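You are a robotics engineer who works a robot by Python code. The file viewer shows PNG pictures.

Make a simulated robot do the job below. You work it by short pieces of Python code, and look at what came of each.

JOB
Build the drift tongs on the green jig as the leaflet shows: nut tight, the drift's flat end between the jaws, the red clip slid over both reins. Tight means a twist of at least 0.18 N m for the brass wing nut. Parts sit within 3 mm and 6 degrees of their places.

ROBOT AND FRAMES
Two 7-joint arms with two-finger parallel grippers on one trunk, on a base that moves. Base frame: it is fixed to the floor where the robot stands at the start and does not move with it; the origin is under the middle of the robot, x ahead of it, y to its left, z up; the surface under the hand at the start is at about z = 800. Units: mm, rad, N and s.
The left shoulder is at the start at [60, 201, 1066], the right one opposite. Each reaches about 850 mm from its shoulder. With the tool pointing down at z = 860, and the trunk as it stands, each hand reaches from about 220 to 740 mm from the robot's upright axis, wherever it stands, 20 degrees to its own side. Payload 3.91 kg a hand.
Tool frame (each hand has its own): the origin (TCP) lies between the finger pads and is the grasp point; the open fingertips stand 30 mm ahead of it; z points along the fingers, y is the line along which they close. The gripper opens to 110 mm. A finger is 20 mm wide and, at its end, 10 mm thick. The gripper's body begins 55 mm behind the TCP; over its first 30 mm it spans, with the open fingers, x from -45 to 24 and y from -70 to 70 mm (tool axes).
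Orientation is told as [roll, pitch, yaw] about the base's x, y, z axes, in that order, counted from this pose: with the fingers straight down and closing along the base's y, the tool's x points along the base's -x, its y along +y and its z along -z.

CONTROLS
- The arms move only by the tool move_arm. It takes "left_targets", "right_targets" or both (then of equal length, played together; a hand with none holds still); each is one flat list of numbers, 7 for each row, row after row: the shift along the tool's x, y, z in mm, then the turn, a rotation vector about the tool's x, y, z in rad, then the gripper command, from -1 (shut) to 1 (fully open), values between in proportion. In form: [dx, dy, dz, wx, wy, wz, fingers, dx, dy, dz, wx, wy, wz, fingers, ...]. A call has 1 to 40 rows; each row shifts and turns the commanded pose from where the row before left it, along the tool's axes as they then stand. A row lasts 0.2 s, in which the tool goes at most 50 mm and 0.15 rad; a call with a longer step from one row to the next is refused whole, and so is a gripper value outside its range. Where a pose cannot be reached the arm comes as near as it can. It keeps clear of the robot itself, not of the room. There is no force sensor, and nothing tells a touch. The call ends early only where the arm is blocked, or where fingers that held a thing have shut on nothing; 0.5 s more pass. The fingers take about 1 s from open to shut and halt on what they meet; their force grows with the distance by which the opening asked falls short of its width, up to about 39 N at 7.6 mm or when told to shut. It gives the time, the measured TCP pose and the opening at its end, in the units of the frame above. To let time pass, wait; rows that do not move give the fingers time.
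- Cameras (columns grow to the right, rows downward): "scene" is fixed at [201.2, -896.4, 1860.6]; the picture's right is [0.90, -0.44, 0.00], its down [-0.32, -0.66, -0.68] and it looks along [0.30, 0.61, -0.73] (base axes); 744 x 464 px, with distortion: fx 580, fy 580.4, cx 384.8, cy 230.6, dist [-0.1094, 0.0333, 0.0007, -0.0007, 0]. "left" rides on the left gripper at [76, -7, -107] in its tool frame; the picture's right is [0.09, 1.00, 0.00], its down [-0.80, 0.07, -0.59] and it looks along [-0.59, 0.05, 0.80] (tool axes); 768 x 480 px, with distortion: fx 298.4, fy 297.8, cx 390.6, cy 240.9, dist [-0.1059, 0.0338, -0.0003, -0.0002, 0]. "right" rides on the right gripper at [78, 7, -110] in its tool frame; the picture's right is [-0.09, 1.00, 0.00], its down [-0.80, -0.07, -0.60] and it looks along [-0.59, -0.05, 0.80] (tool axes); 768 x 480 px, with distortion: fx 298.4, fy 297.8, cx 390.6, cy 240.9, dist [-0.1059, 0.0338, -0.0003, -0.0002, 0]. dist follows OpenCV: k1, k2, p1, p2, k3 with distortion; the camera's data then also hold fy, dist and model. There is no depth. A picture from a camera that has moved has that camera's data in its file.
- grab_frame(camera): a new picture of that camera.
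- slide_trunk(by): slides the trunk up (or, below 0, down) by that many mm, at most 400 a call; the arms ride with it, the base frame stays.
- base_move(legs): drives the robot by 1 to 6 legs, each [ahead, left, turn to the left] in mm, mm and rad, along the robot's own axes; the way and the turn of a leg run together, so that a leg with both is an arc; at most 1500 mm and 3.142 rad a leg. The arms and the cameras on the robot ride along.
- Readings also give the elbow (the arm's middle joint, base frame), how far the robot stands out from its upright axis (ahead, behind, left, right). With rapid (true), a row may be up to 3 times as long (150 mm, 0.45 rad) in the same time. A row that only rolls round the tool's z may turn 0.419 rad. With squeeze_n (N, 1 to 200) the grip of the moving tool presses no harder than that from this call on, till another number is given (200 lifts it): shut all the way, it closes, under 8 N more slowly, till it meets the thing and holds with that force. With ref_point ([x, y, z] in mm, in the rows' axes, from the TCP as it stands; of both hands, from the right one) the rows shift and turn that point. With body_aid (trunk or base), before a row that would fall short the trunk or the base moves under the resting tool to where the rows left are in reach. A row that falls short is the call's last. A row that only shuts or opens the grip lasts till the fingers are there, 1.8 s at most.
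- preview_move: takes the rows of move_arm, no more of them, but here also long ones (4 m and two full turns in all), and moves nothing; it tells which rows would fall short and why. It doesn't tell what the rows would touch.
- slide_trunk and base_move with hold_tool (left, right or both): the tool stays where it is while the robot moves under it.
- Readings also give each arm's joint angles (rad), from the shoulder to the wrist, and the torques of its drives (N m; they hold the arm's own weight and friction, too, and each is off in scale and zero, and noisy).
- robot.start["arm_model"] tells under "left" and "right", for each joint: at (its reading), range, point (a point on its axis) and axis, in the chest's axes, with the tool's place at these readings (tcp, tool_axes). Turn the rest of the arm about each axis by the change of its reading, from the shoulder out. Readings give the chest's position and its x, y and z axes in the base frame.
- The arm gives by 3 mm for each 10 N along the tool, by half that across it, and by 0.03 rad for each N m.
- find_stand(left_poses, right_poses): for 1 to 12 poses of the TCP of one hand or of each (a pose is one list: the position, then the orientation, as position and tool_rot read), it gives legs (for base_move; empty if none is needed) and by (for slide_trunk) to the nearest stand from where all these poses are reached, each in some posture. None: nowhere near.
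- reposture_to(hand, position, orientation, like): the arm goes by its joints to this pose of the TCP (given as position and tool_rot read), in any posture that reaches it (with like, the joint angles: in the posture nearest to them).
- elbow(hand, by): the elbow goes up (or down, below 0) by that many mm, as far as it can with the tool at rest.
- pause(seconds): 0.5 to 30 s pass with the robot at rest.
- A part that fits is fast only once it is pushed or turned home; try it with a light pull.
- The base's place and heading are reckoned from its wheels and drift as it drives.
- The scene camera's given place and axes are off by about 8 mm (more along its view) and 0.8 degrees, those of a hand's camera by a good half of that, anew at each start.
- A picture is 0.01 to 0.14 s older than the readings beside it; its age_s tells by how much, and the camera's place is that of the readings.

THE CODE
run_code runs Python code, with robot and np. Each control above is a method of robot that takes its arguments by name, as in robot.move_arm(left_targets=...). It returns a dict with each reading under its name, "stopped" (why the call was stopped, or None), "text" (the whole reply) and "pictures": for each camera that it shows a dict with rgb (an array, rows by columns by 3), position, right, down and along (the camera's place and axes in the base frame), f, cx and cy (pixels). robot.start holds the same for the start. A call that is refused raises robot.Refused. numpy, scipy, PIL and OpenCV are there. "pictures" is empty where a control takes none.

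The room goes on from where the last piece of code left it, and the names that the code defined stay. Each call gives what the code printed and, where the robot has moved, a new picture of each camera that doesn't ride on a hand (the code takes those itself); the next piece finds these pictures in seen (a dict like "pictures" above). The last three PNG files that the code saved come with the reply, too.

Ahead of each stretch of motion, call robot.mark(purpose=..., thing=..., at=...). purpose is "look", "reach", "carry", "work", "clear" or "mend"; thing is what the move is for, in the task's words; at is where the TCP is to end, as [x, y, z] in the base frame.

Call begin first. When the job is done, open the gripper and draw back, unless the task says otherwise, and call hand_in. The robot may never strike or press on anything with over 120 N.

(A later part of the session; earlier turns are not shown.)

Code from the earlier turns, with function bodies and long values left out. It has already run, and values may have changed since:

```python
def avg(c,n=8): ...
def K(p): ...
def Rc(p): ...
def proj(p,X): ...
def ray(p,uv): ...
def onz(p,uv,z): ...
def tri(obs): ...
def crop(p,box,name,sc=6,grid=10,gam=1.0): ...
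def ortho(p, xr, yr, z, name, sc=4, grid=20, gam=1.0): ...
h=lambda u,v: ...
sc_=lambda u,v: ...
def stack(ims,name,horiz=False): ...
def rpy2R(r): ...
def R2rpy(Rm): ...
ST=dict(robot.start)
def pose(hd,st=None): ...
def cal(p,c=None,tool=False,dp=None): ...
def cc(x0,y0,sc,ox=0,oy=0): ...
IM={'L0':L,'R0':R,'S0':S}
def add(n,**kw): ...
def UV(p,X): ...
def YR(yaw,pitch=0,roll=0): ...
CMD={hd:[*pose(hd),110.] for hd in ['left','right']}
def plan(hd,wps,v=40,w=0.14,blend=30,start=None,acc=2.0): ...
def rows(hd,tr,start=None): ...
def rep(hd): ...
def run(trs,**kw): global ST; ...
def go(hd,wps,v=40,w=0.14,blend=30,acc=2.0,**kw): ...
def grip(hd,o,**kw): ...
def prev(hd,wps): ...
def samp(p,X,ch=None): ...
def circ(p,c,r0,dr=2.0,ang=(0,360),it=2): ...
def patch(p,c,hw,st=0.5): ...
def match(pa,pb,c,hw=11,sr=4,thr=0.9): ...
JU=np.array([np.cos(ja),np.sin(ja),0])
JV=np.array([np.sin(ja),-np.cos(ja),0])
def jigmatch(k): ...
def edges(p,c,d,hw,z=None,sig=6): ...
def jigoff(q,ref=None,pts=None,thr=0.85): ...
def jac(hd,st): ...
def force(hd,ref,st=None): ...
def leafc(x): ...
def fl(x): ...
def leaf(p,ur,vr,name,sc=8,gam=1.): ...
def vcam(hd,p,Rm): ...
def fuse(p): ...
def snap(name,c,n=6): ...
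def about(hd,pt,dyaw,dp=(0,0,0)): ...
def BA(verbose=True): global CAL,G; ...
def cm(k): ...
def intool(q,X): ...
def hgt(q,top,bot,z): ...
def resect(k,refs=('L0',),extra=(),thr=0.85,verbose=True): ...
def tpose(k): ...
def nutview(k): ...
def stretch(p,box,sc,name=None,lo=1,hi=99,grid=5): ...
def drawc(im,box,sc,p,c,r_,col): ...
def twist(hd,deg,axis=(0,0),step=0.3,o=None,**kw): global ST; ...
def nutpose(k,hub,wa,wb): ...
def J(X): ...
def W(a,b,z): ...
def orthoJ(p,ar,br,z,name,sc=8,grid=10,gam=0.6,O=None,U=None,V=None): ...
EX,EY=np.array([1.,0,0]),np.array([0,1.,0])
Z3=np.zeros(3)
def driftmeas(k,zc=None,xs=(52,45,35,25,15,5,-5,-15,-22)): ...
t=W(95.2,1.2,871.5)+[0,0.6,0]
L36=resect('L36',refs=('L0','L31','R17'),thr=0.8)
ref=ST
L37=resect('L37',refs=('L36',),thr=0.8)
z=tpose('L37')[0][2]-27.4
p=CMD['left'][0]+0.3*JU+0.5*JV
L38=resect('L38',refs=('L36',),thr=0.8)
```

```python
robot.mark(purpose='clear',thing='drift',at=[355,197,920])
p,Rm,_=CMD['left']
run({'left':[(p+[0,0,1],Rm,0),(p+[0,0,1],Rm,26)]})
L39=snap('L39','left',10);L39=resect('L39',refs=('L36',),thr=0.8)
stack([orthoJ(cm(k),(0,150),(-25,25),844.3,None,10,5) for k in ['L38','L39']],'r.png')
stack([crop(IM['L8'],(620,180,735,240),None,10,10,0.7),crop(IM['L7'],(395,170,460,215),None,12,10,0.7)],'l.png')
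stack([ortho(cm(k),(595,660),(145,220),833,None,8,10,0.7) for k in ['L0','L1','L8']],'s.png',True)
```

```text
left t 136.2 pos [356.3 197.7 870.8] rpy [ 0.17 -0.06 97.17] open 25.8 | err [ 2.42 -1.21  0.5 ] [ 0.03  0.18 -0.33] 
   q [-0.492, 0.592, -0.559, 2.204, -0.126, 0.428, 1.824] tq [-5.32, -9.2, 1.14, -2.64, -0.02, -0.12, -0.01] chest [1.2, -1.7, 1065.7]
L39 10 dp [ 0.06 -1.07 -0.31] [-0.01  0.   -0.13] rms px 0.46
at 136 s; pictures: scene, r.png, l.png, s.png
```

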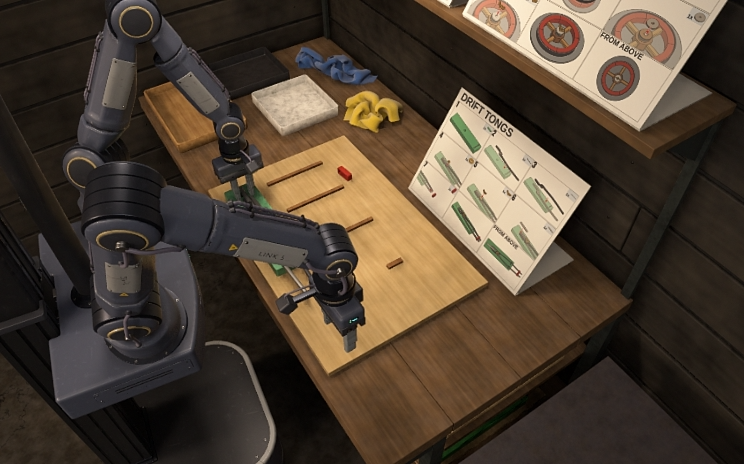

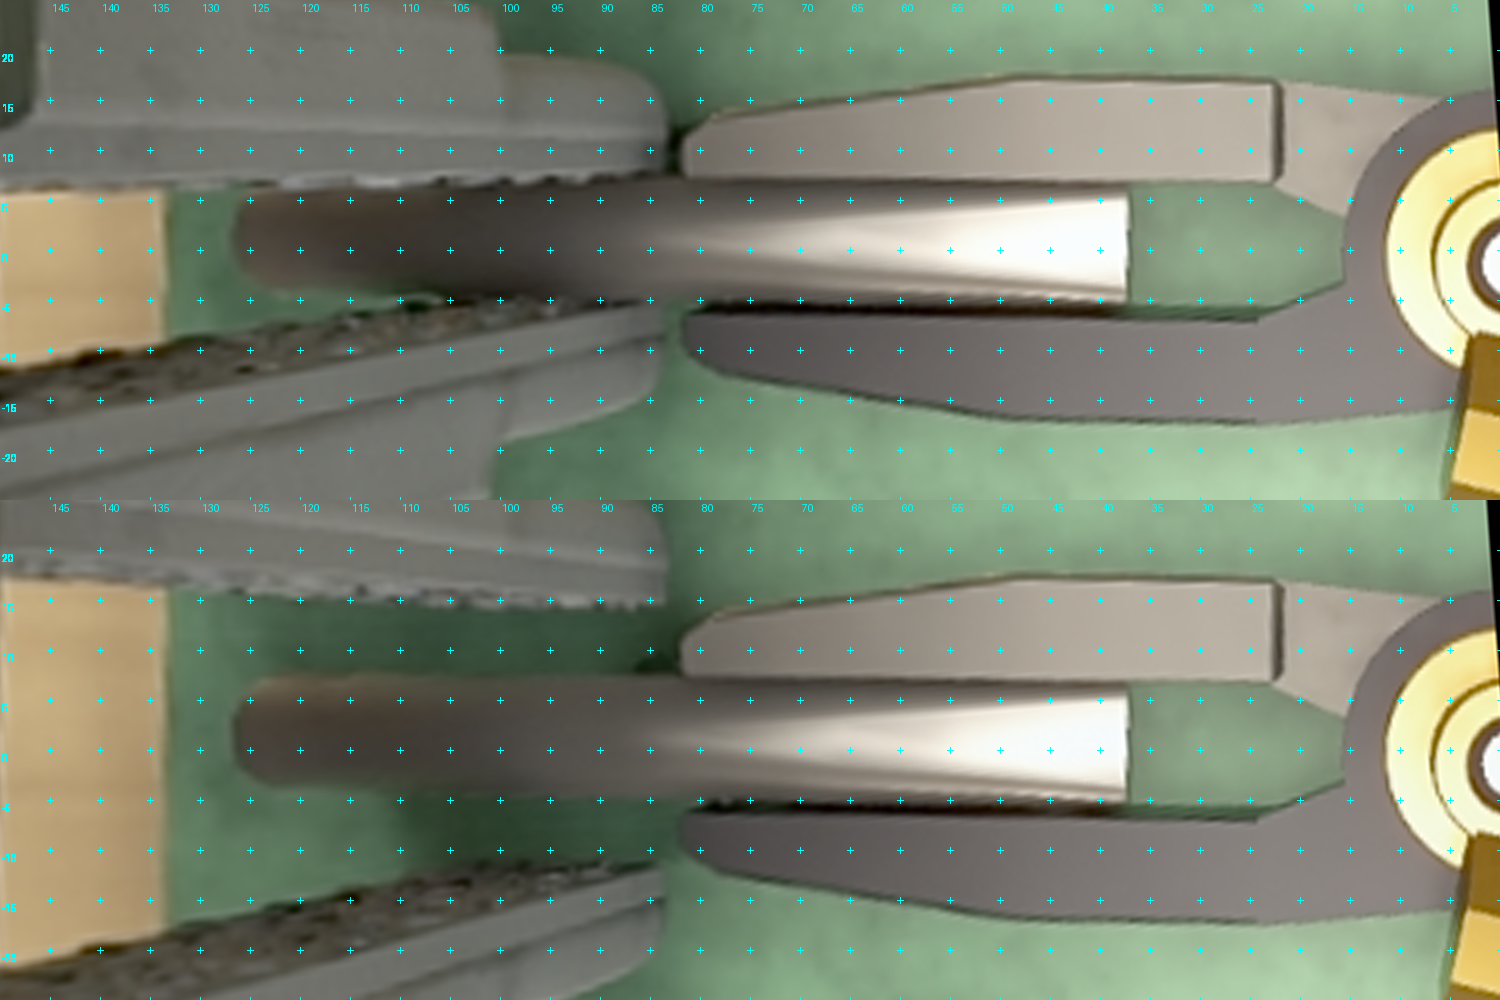

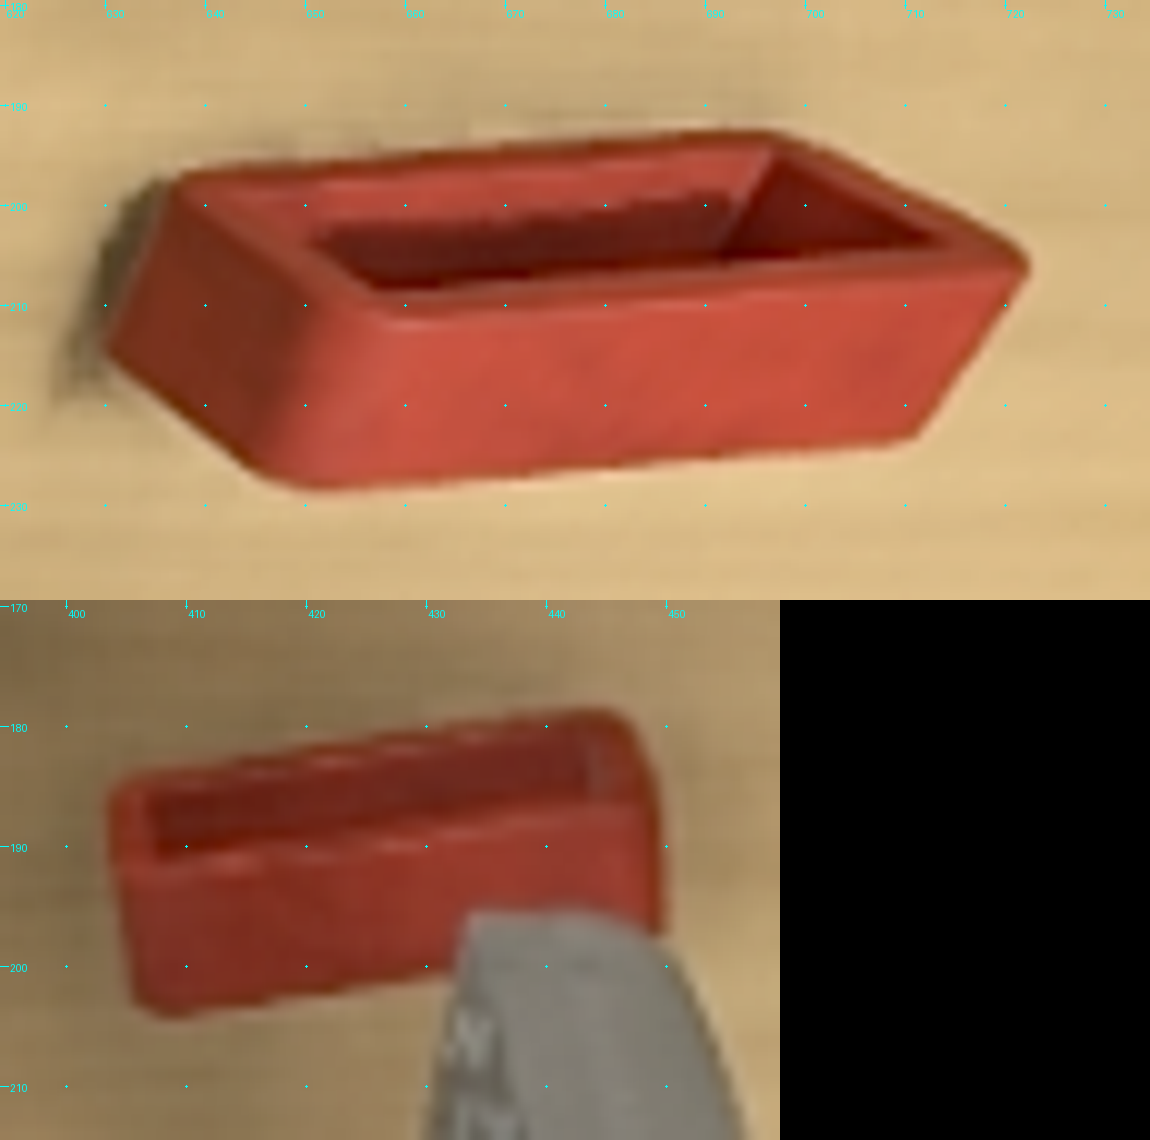

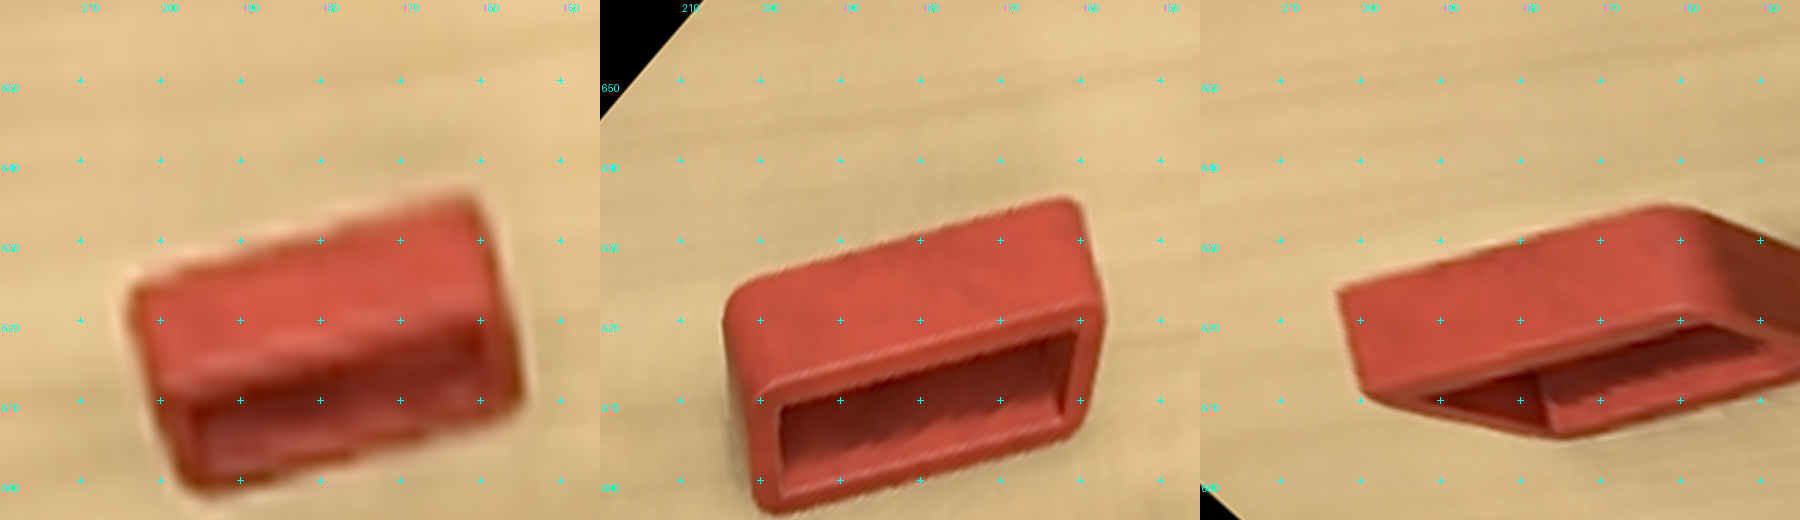

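```python
k1=cc(580,50,7,840);k8=cc(620,180,10)
C=[tri([(cm('L1'),k1(*a_)),(cm('L8'),k8(*b_))])[0] for a_,b_ in [((1456,157),(945,243)),((1323,147),(780,147)),((1290,632),(372,293)),((1193,590),(215,190))]];print(np.array(C),np.linalg.norm(C[0]-C[2]),np.linalg.norm(C[1]-C[3]))
robot.mark(purpose='reach',thing='red clip',at=[622.8,181.3,848.5])
p=CMD['left'][0]
go('left',[([p[0],p[1],915],None,30),([622.6,182,900],YR(14),62),([622.6,182,872],None,None)],v=34,w=0.148,blend=15)
L40=snap('L40','left',10);T=cal(IM['L40'],tool=True);print(L40['tp'])
R22=snap('R22','right',10)
orthoJ(T,(-30,30),(-40,40),L40['tp'][2]-833,'l.png',12,5,0.7,Z3,EX,EY)
stack([orthoJ(R22,(-290,-130),(-30,30),851,None,10,5,0.7),orthoJ(cm('L29'),(-290,-130),(-30,30),851,None,10,5,0.7)],'r.png')
```

```text
[[611.53 197.87 829.47]
 [610.64 197.34 816.59]
 [621.21 159.69 830.46]
 [621.58 159.35 815.97]] 39.40149703742965 39.53568875911771
left t 139.6 pos [622.  181.3 872. ] rpy [-0.11 -0.11 13.92] open 61.6 | err [-0.6 -0.7  0. ] [-0.08 -0.14 -0.08] 
   q [-0.091, 1.058, -0.105, 1.061, -0.295, 1.054, 0.433] tq [-8.56, -20.6, 2.19, -5.22, 0.0, -0.12, -0.01] chest [1.8, -1.1, 1065.8]
[622.23 180.65 871.92]
at 140 s; pictures: scene, l.png, r.png
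```

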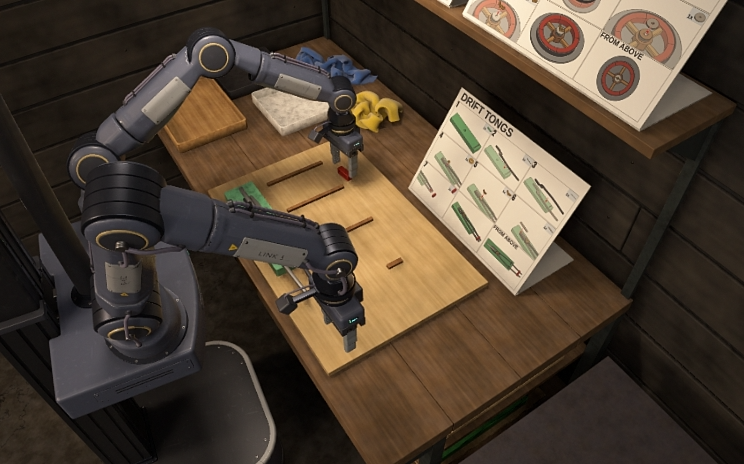

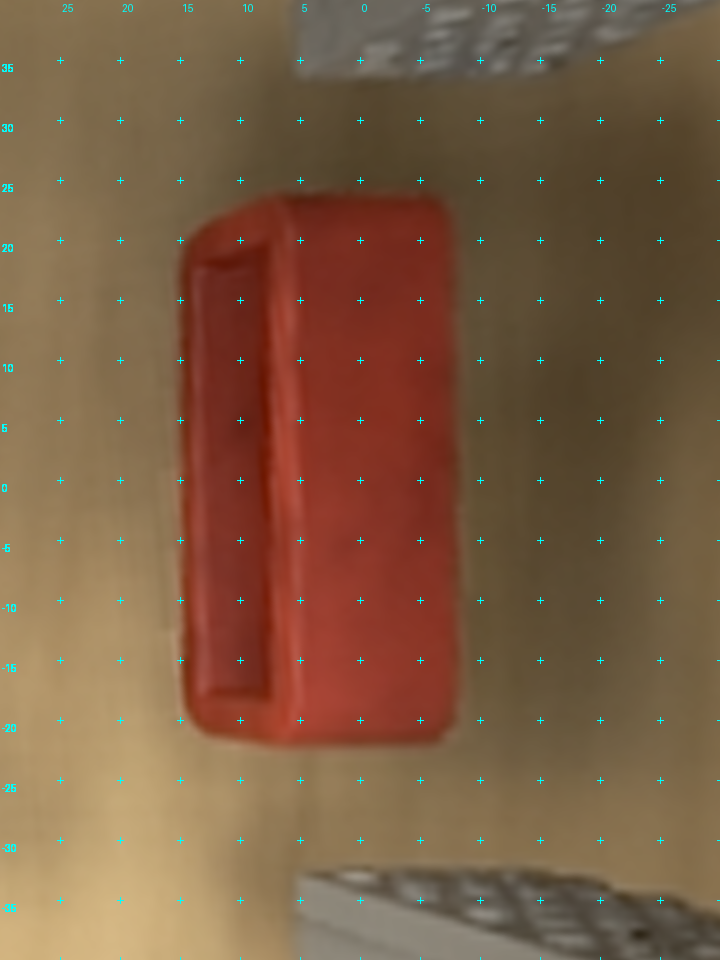

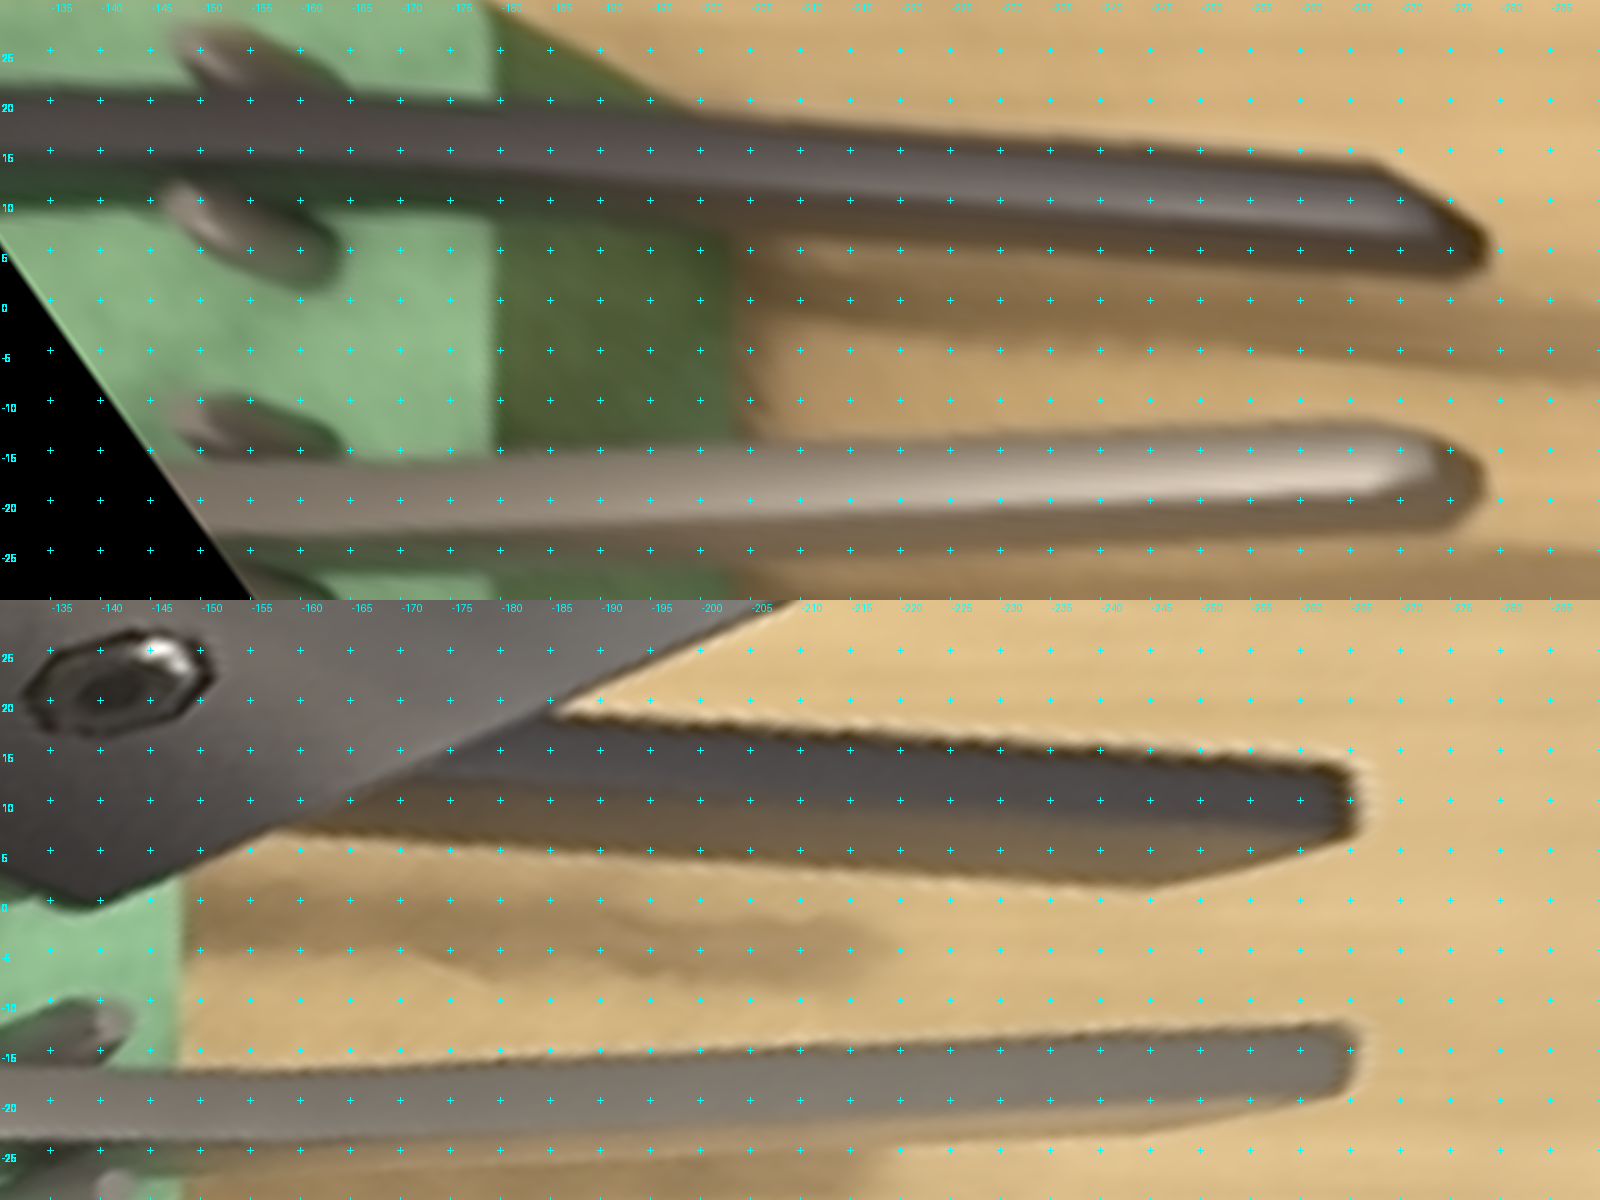

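```python
p,Rm,_=CMD['left'];p=p+Rm@[-1.6,0.9,0];p[2]=848
go('left',[(p,None,56)],v=12)
L41=snap('L41','left',6);ref=ST
grip('left',0,squeeze_n=30);force('left',ref)
L42=snap('L42','left',10);print(L41['tp'],L42['tp'])
stack([crop(IM[k],(335,160,455,250),None,7,10,0.7) for k in ['L41','L42']],'l.png',True)
t=W(-285,-2.7,870);print(t)
prev('left',[([p[0],p[1],910],None,None),([t[0],t[1],910],YR(-82.9),None),(t,None,None),(W(-238,-2,870),None,None)])
```

```text
left t 141.1 pos [624.4 181.2 848.1] rpy [-0.11  0.06 13.98] open 56.5 | err [ 0.47 -2.06  0.1 ] [-0.13  0.03 -0.02] 
   q [-0.077, 1.101, -0.106, 1.049, -0.295, 1.021, 0.431] tq [-7.83, -19.75, 2.5, -5.59, 0.03, -0.09, -0.06] chest [1.8, -1.1, 1065.8]
left t 142.2 pos [625.9 181.5 848.3] rpy [ 0.    0.17 13.98] open 46.3 | err [ 1.97 -1.76  0.3 ] [-0.04  0.17 -0.02] 
   q [-0.077, 1.103, -0.108, 1.044, -0.295, 1.028, 0.429] tq [-8.59, -20.6, 2.71, -5.29, 0.01, -0.08, -0.03] chest [1.8, -1.1, 1065.7]
   F on hand ~ [ 0.4   0.29 -1.34] dtq [-0.76 -0.85  0.21  0.3  -0.02  0.01  0.03]
[624.37 180.95 848.81] [624.84 181.48 849.34]
[ 402.04 -181.06  870.  ]
every row is in reach
at 142 s; pictures: scene, l.png
```

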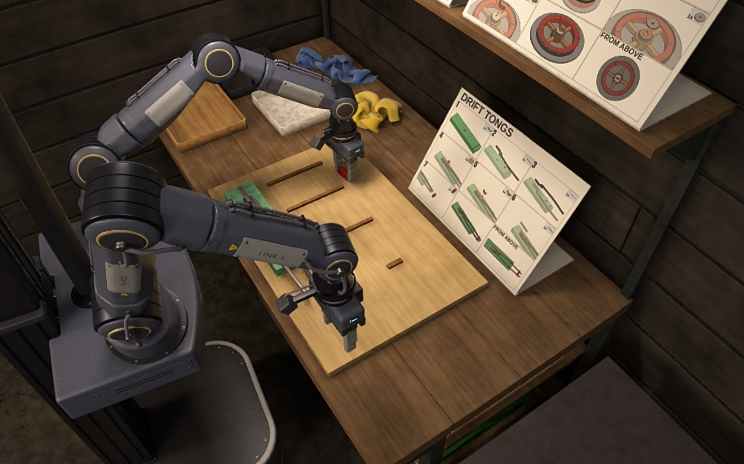

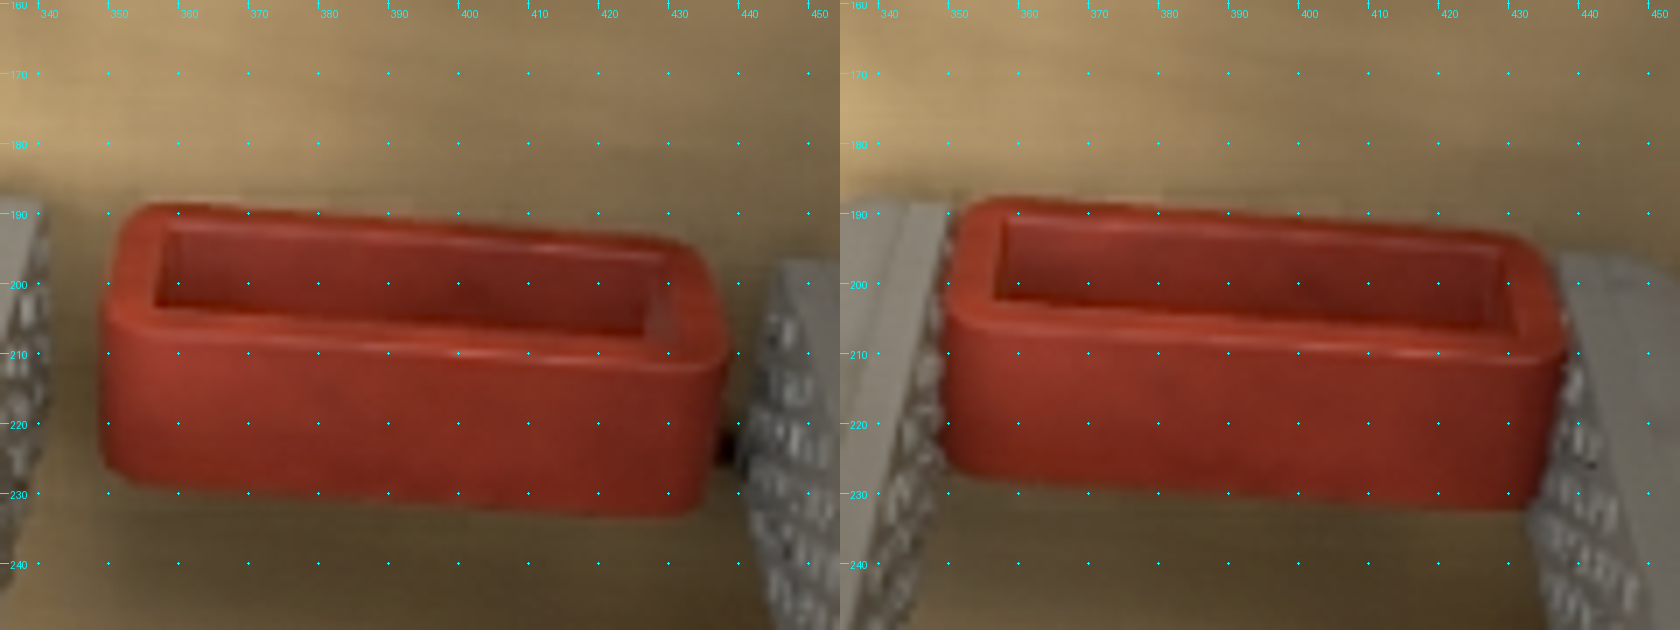

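```python
robot.mark(purpose='carry',thing='red clip',at=W(-239,-2,870).tolist())
t=W(-283,-2.7,869.6);p=CMD['left'][0]
go('left',[([p[0],p[1],905],YR(10),None),([t[0],t[1],912],YR(-82.9),None),(t,None,None)],v=36,w=0.148,blend=16)
L43=snap('L43','left',10);R23=snap('R23','right',10);print(L43['tp'],J(L43['tp']))
crop(L43,(280,0,520,290),'l.png',5,20,0.7)
crop(R23,(500,20,768,220),'r.png',6,20,0.7)
T=cal(IM['L43'],tool=True);stack([orthoJ(T,(-20,80),(-30,30),z,None,10,5,0.7,Z3,EX,EY) for z in (L43['tp'][2]-851,15.7)],'s.png')
```

```text
left t 146.2 pos [ 400.5 -181.7  869.9] rpy [  0.06   0.23 -82.85] open 46.3 | err [-1.27 -2.62  0.3 ] [ 0.23 -0.03  0.05] 
   q [-0.641, 1.201, 0.293, 1.337, -0.634, 0.995, -0.208] tq [-6.33, -19.72, 4.0, -4.74, 0.04, -0.02, -0.06] chest [1.6, -1.5, 1066.4]
[ 400.37 -181.66  870.15] [-285.37   -4.43  870.15]
at 146 s; pictures: scene, l.png, r.png, s.png
```

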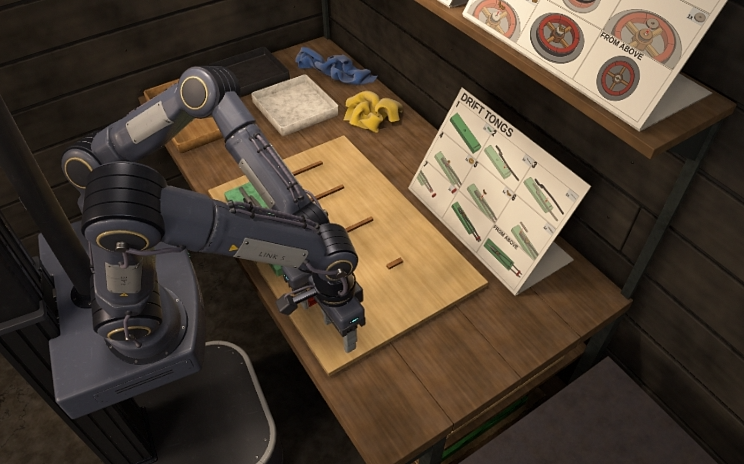

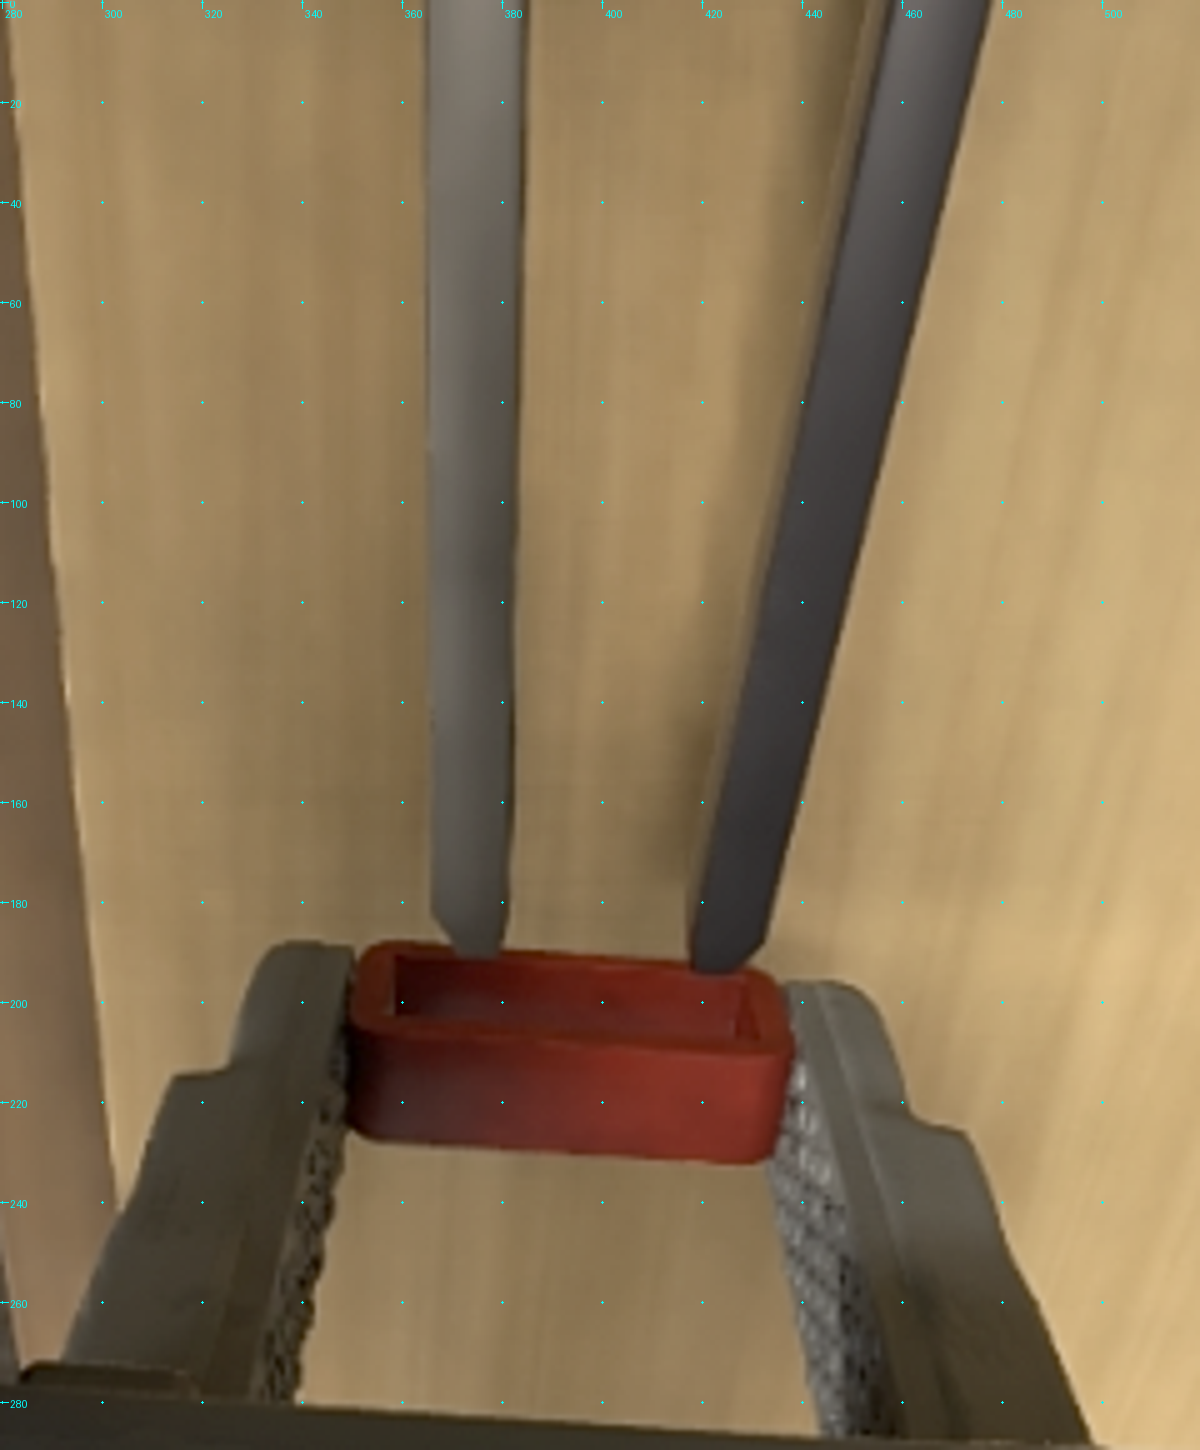

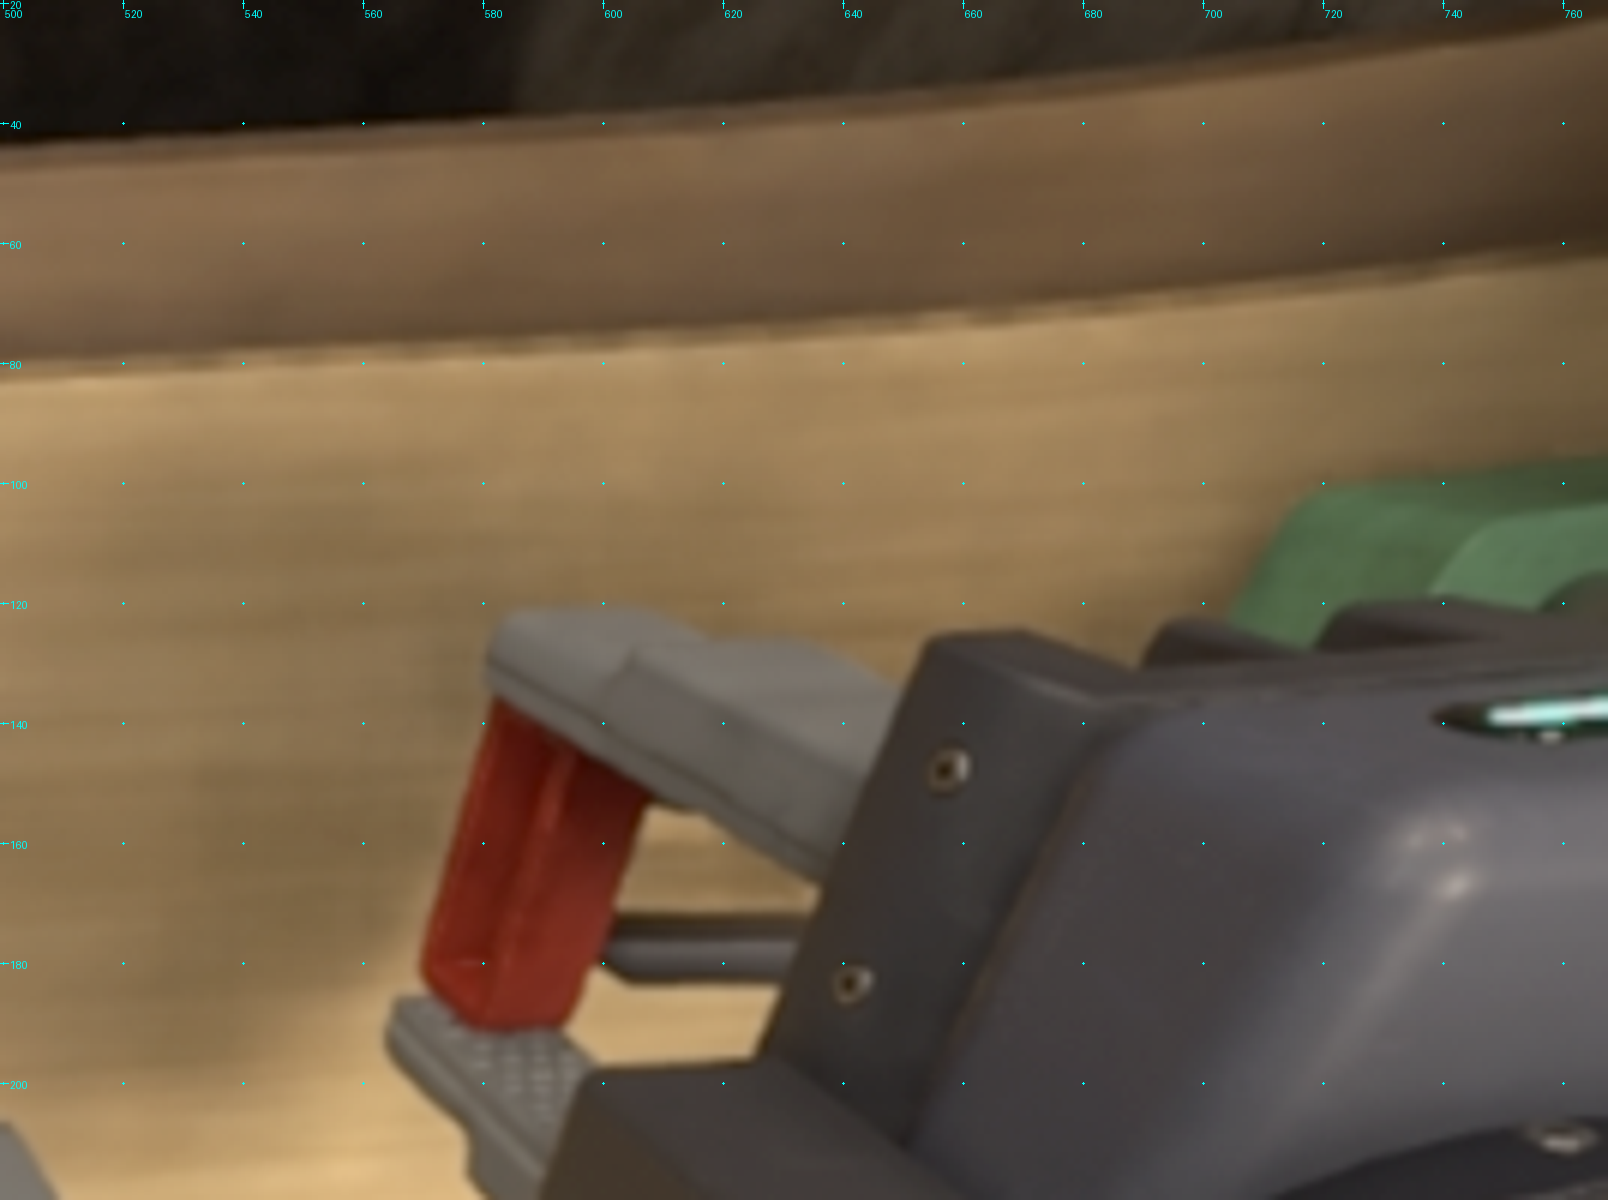

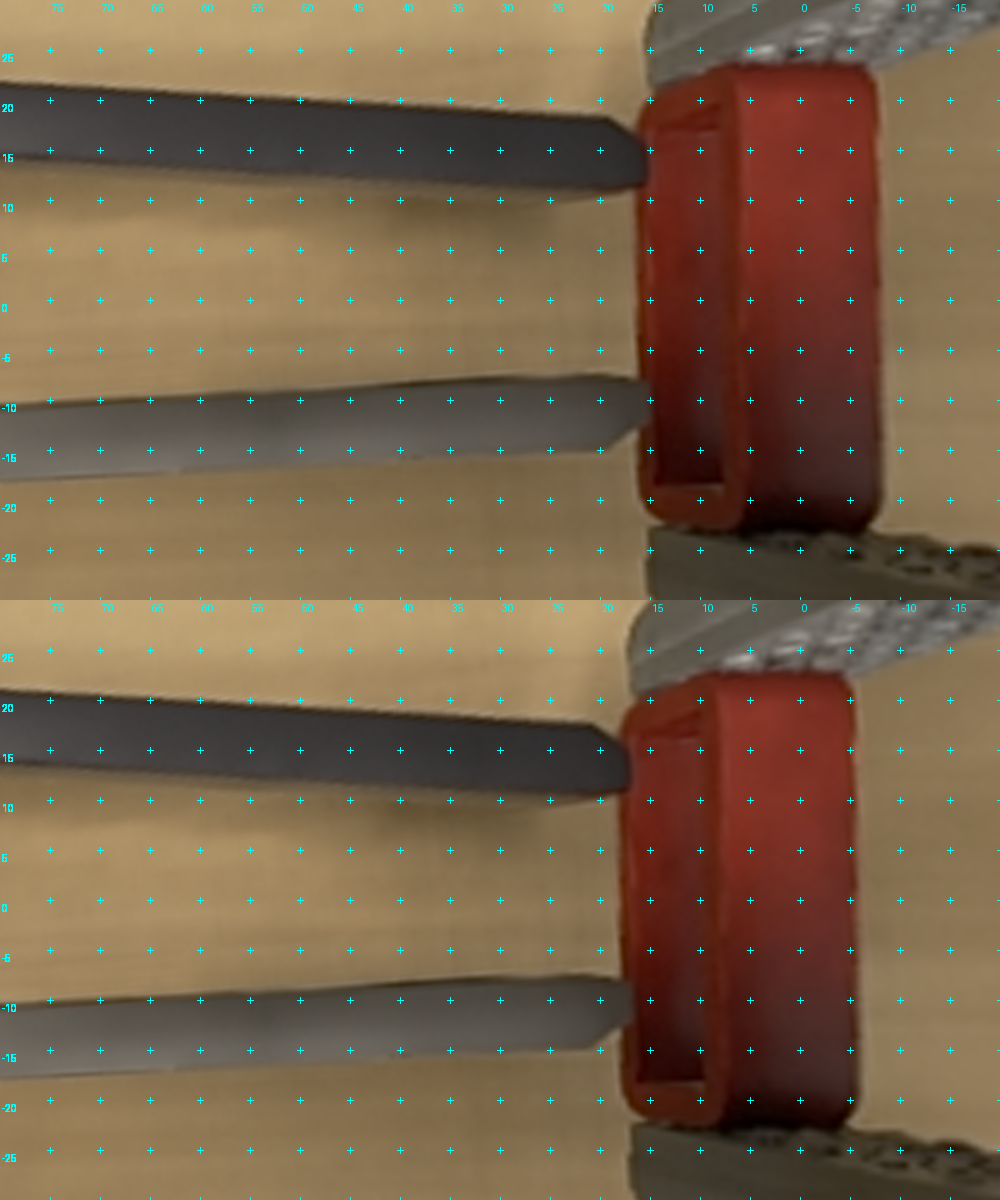

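```python
u1=cc(280,0,5);u2=cc(500,20,6)
X=tri([(L43,u1(766,941)),(R23,u2(626,984))]);print('rein corner',J(X[0]),X[1])
def linez(pa,ua,pb,ub1,ub2):
    n=np.cross(ray(pb,ub1),ray(pb,ub2));d=ray(pa,ua);return pa['position']+d*((pb['position']-pa['position'])@n)/(d@n)
print('clip top front',J(linez(L43,u1(700,1053),R23,u2(648,800),u2(572,1015))))
print('clip top rear',J(linez(L43,u1(700,1160),R23,u2(566,770),u2(492,1000))))
stack([orthoJ(q,(-305,-240),(-35,35),851,None,12,5,0.6) for q in (L43,R23)],'l.png',True)
stack([orthoJ(q,(-305,-240),(-35,35),854.5,None,12,5,0.6) for q in (L43,R23)],'r.png',True)
```

```text
rein corner [-266.57   14.67  850.26] [array([0.6, 0.3]), array([ 0.1, -0.3])]
clip top front [-277.05    8.64  855.31]
clip top rear [-290.14   10.41  855.26]
at 146 s; pictures: l.png, r.png
```

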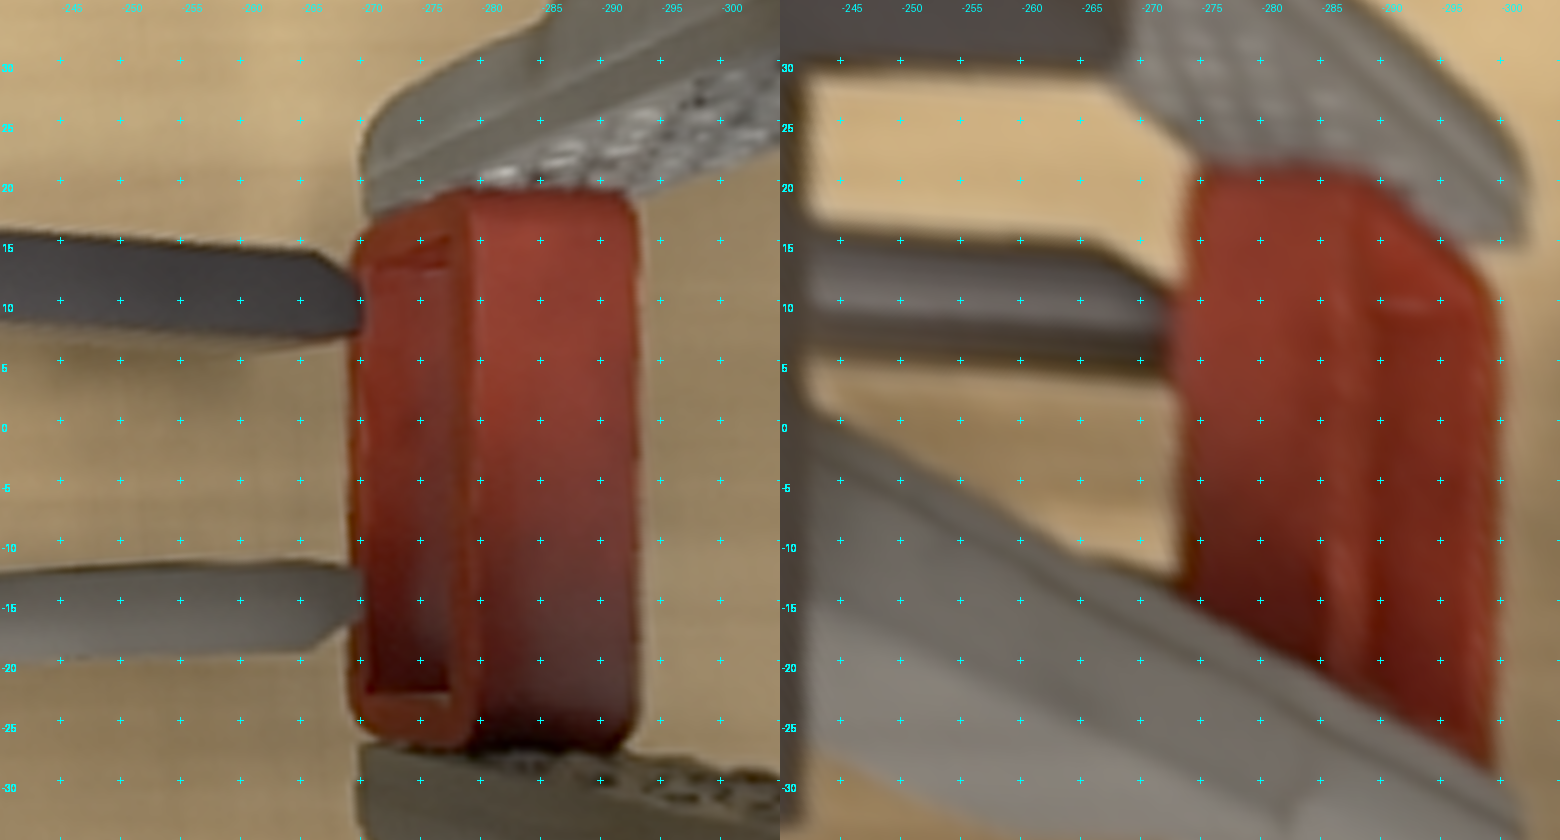

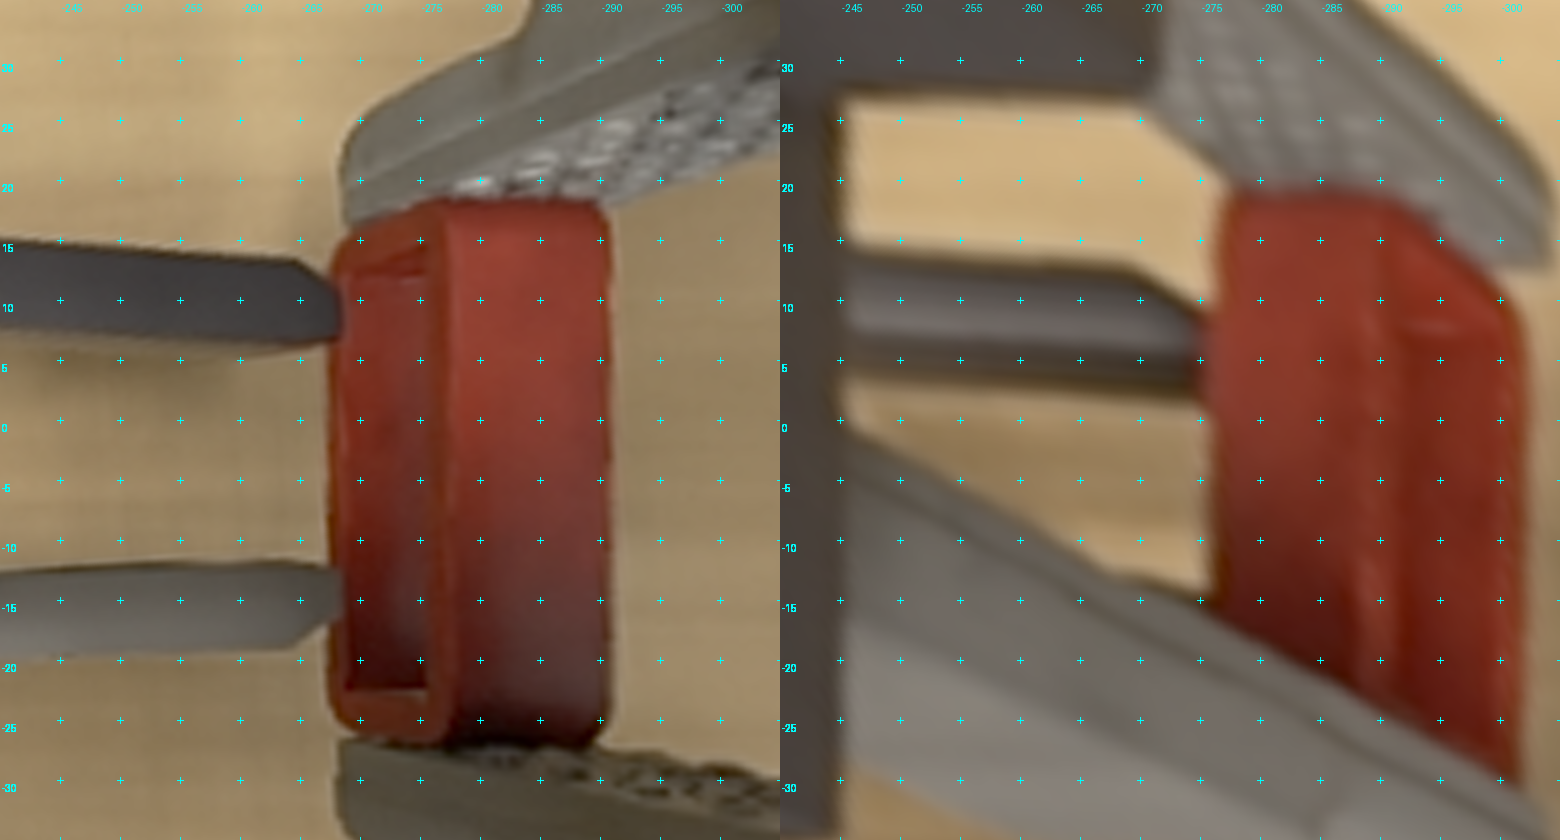

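```python
robot.mark(purpose='work',thing='red clip, slid over both reins',at=W(-240,-2,870).tolist())
p,Rm,_=CMD['left'];ref=ST
go('left',[(p+Rm@[3,1.8,0.2],None,None),(p+Rm@[24,1.9,0.2],None,None)],v=5,blend=1.5);force('left',ref)
L44=snap('L44','left',10);R24=snap('R24','right',10);print(L44['tp'],J(L44['tp']))
crop(R24,(500,70,768,220),'r.png',5,20,0.7)
T=cal(IM['L44'],tool=True);orthoJ(T,(-50,80),(-30,30),19.2,'l.png',12,5,0.7,Z3,EX,EY)
```

```text
left t 147.8 pos [ 400.9 -155.9  869. ] rpy [  0.06   0.11 -82.85] open 46.3 | err [ 0.21 -0.87 -0.4 ] [ 0.12 -0.04  0.05] 
   q [-0.604, 1.15, 0.283, 1.421, -0.644, 0.955, -0.215] tq [-5.86, -19.24, 4.11, -4.84, -0.03, 0.12, -0.09] chest [1.6, -1.5, 1066.4]
   F on hand ~ [-0.18 -0.53  0.51] dtq [ 0.47  0.48  0.11 -0.1  -0.07  0.14 -0.03]
[ 401.04 -156.51  869.53] [-260.54   -0.41  869.53]
at 148 s; pictures: scene, r.png, l.png
```

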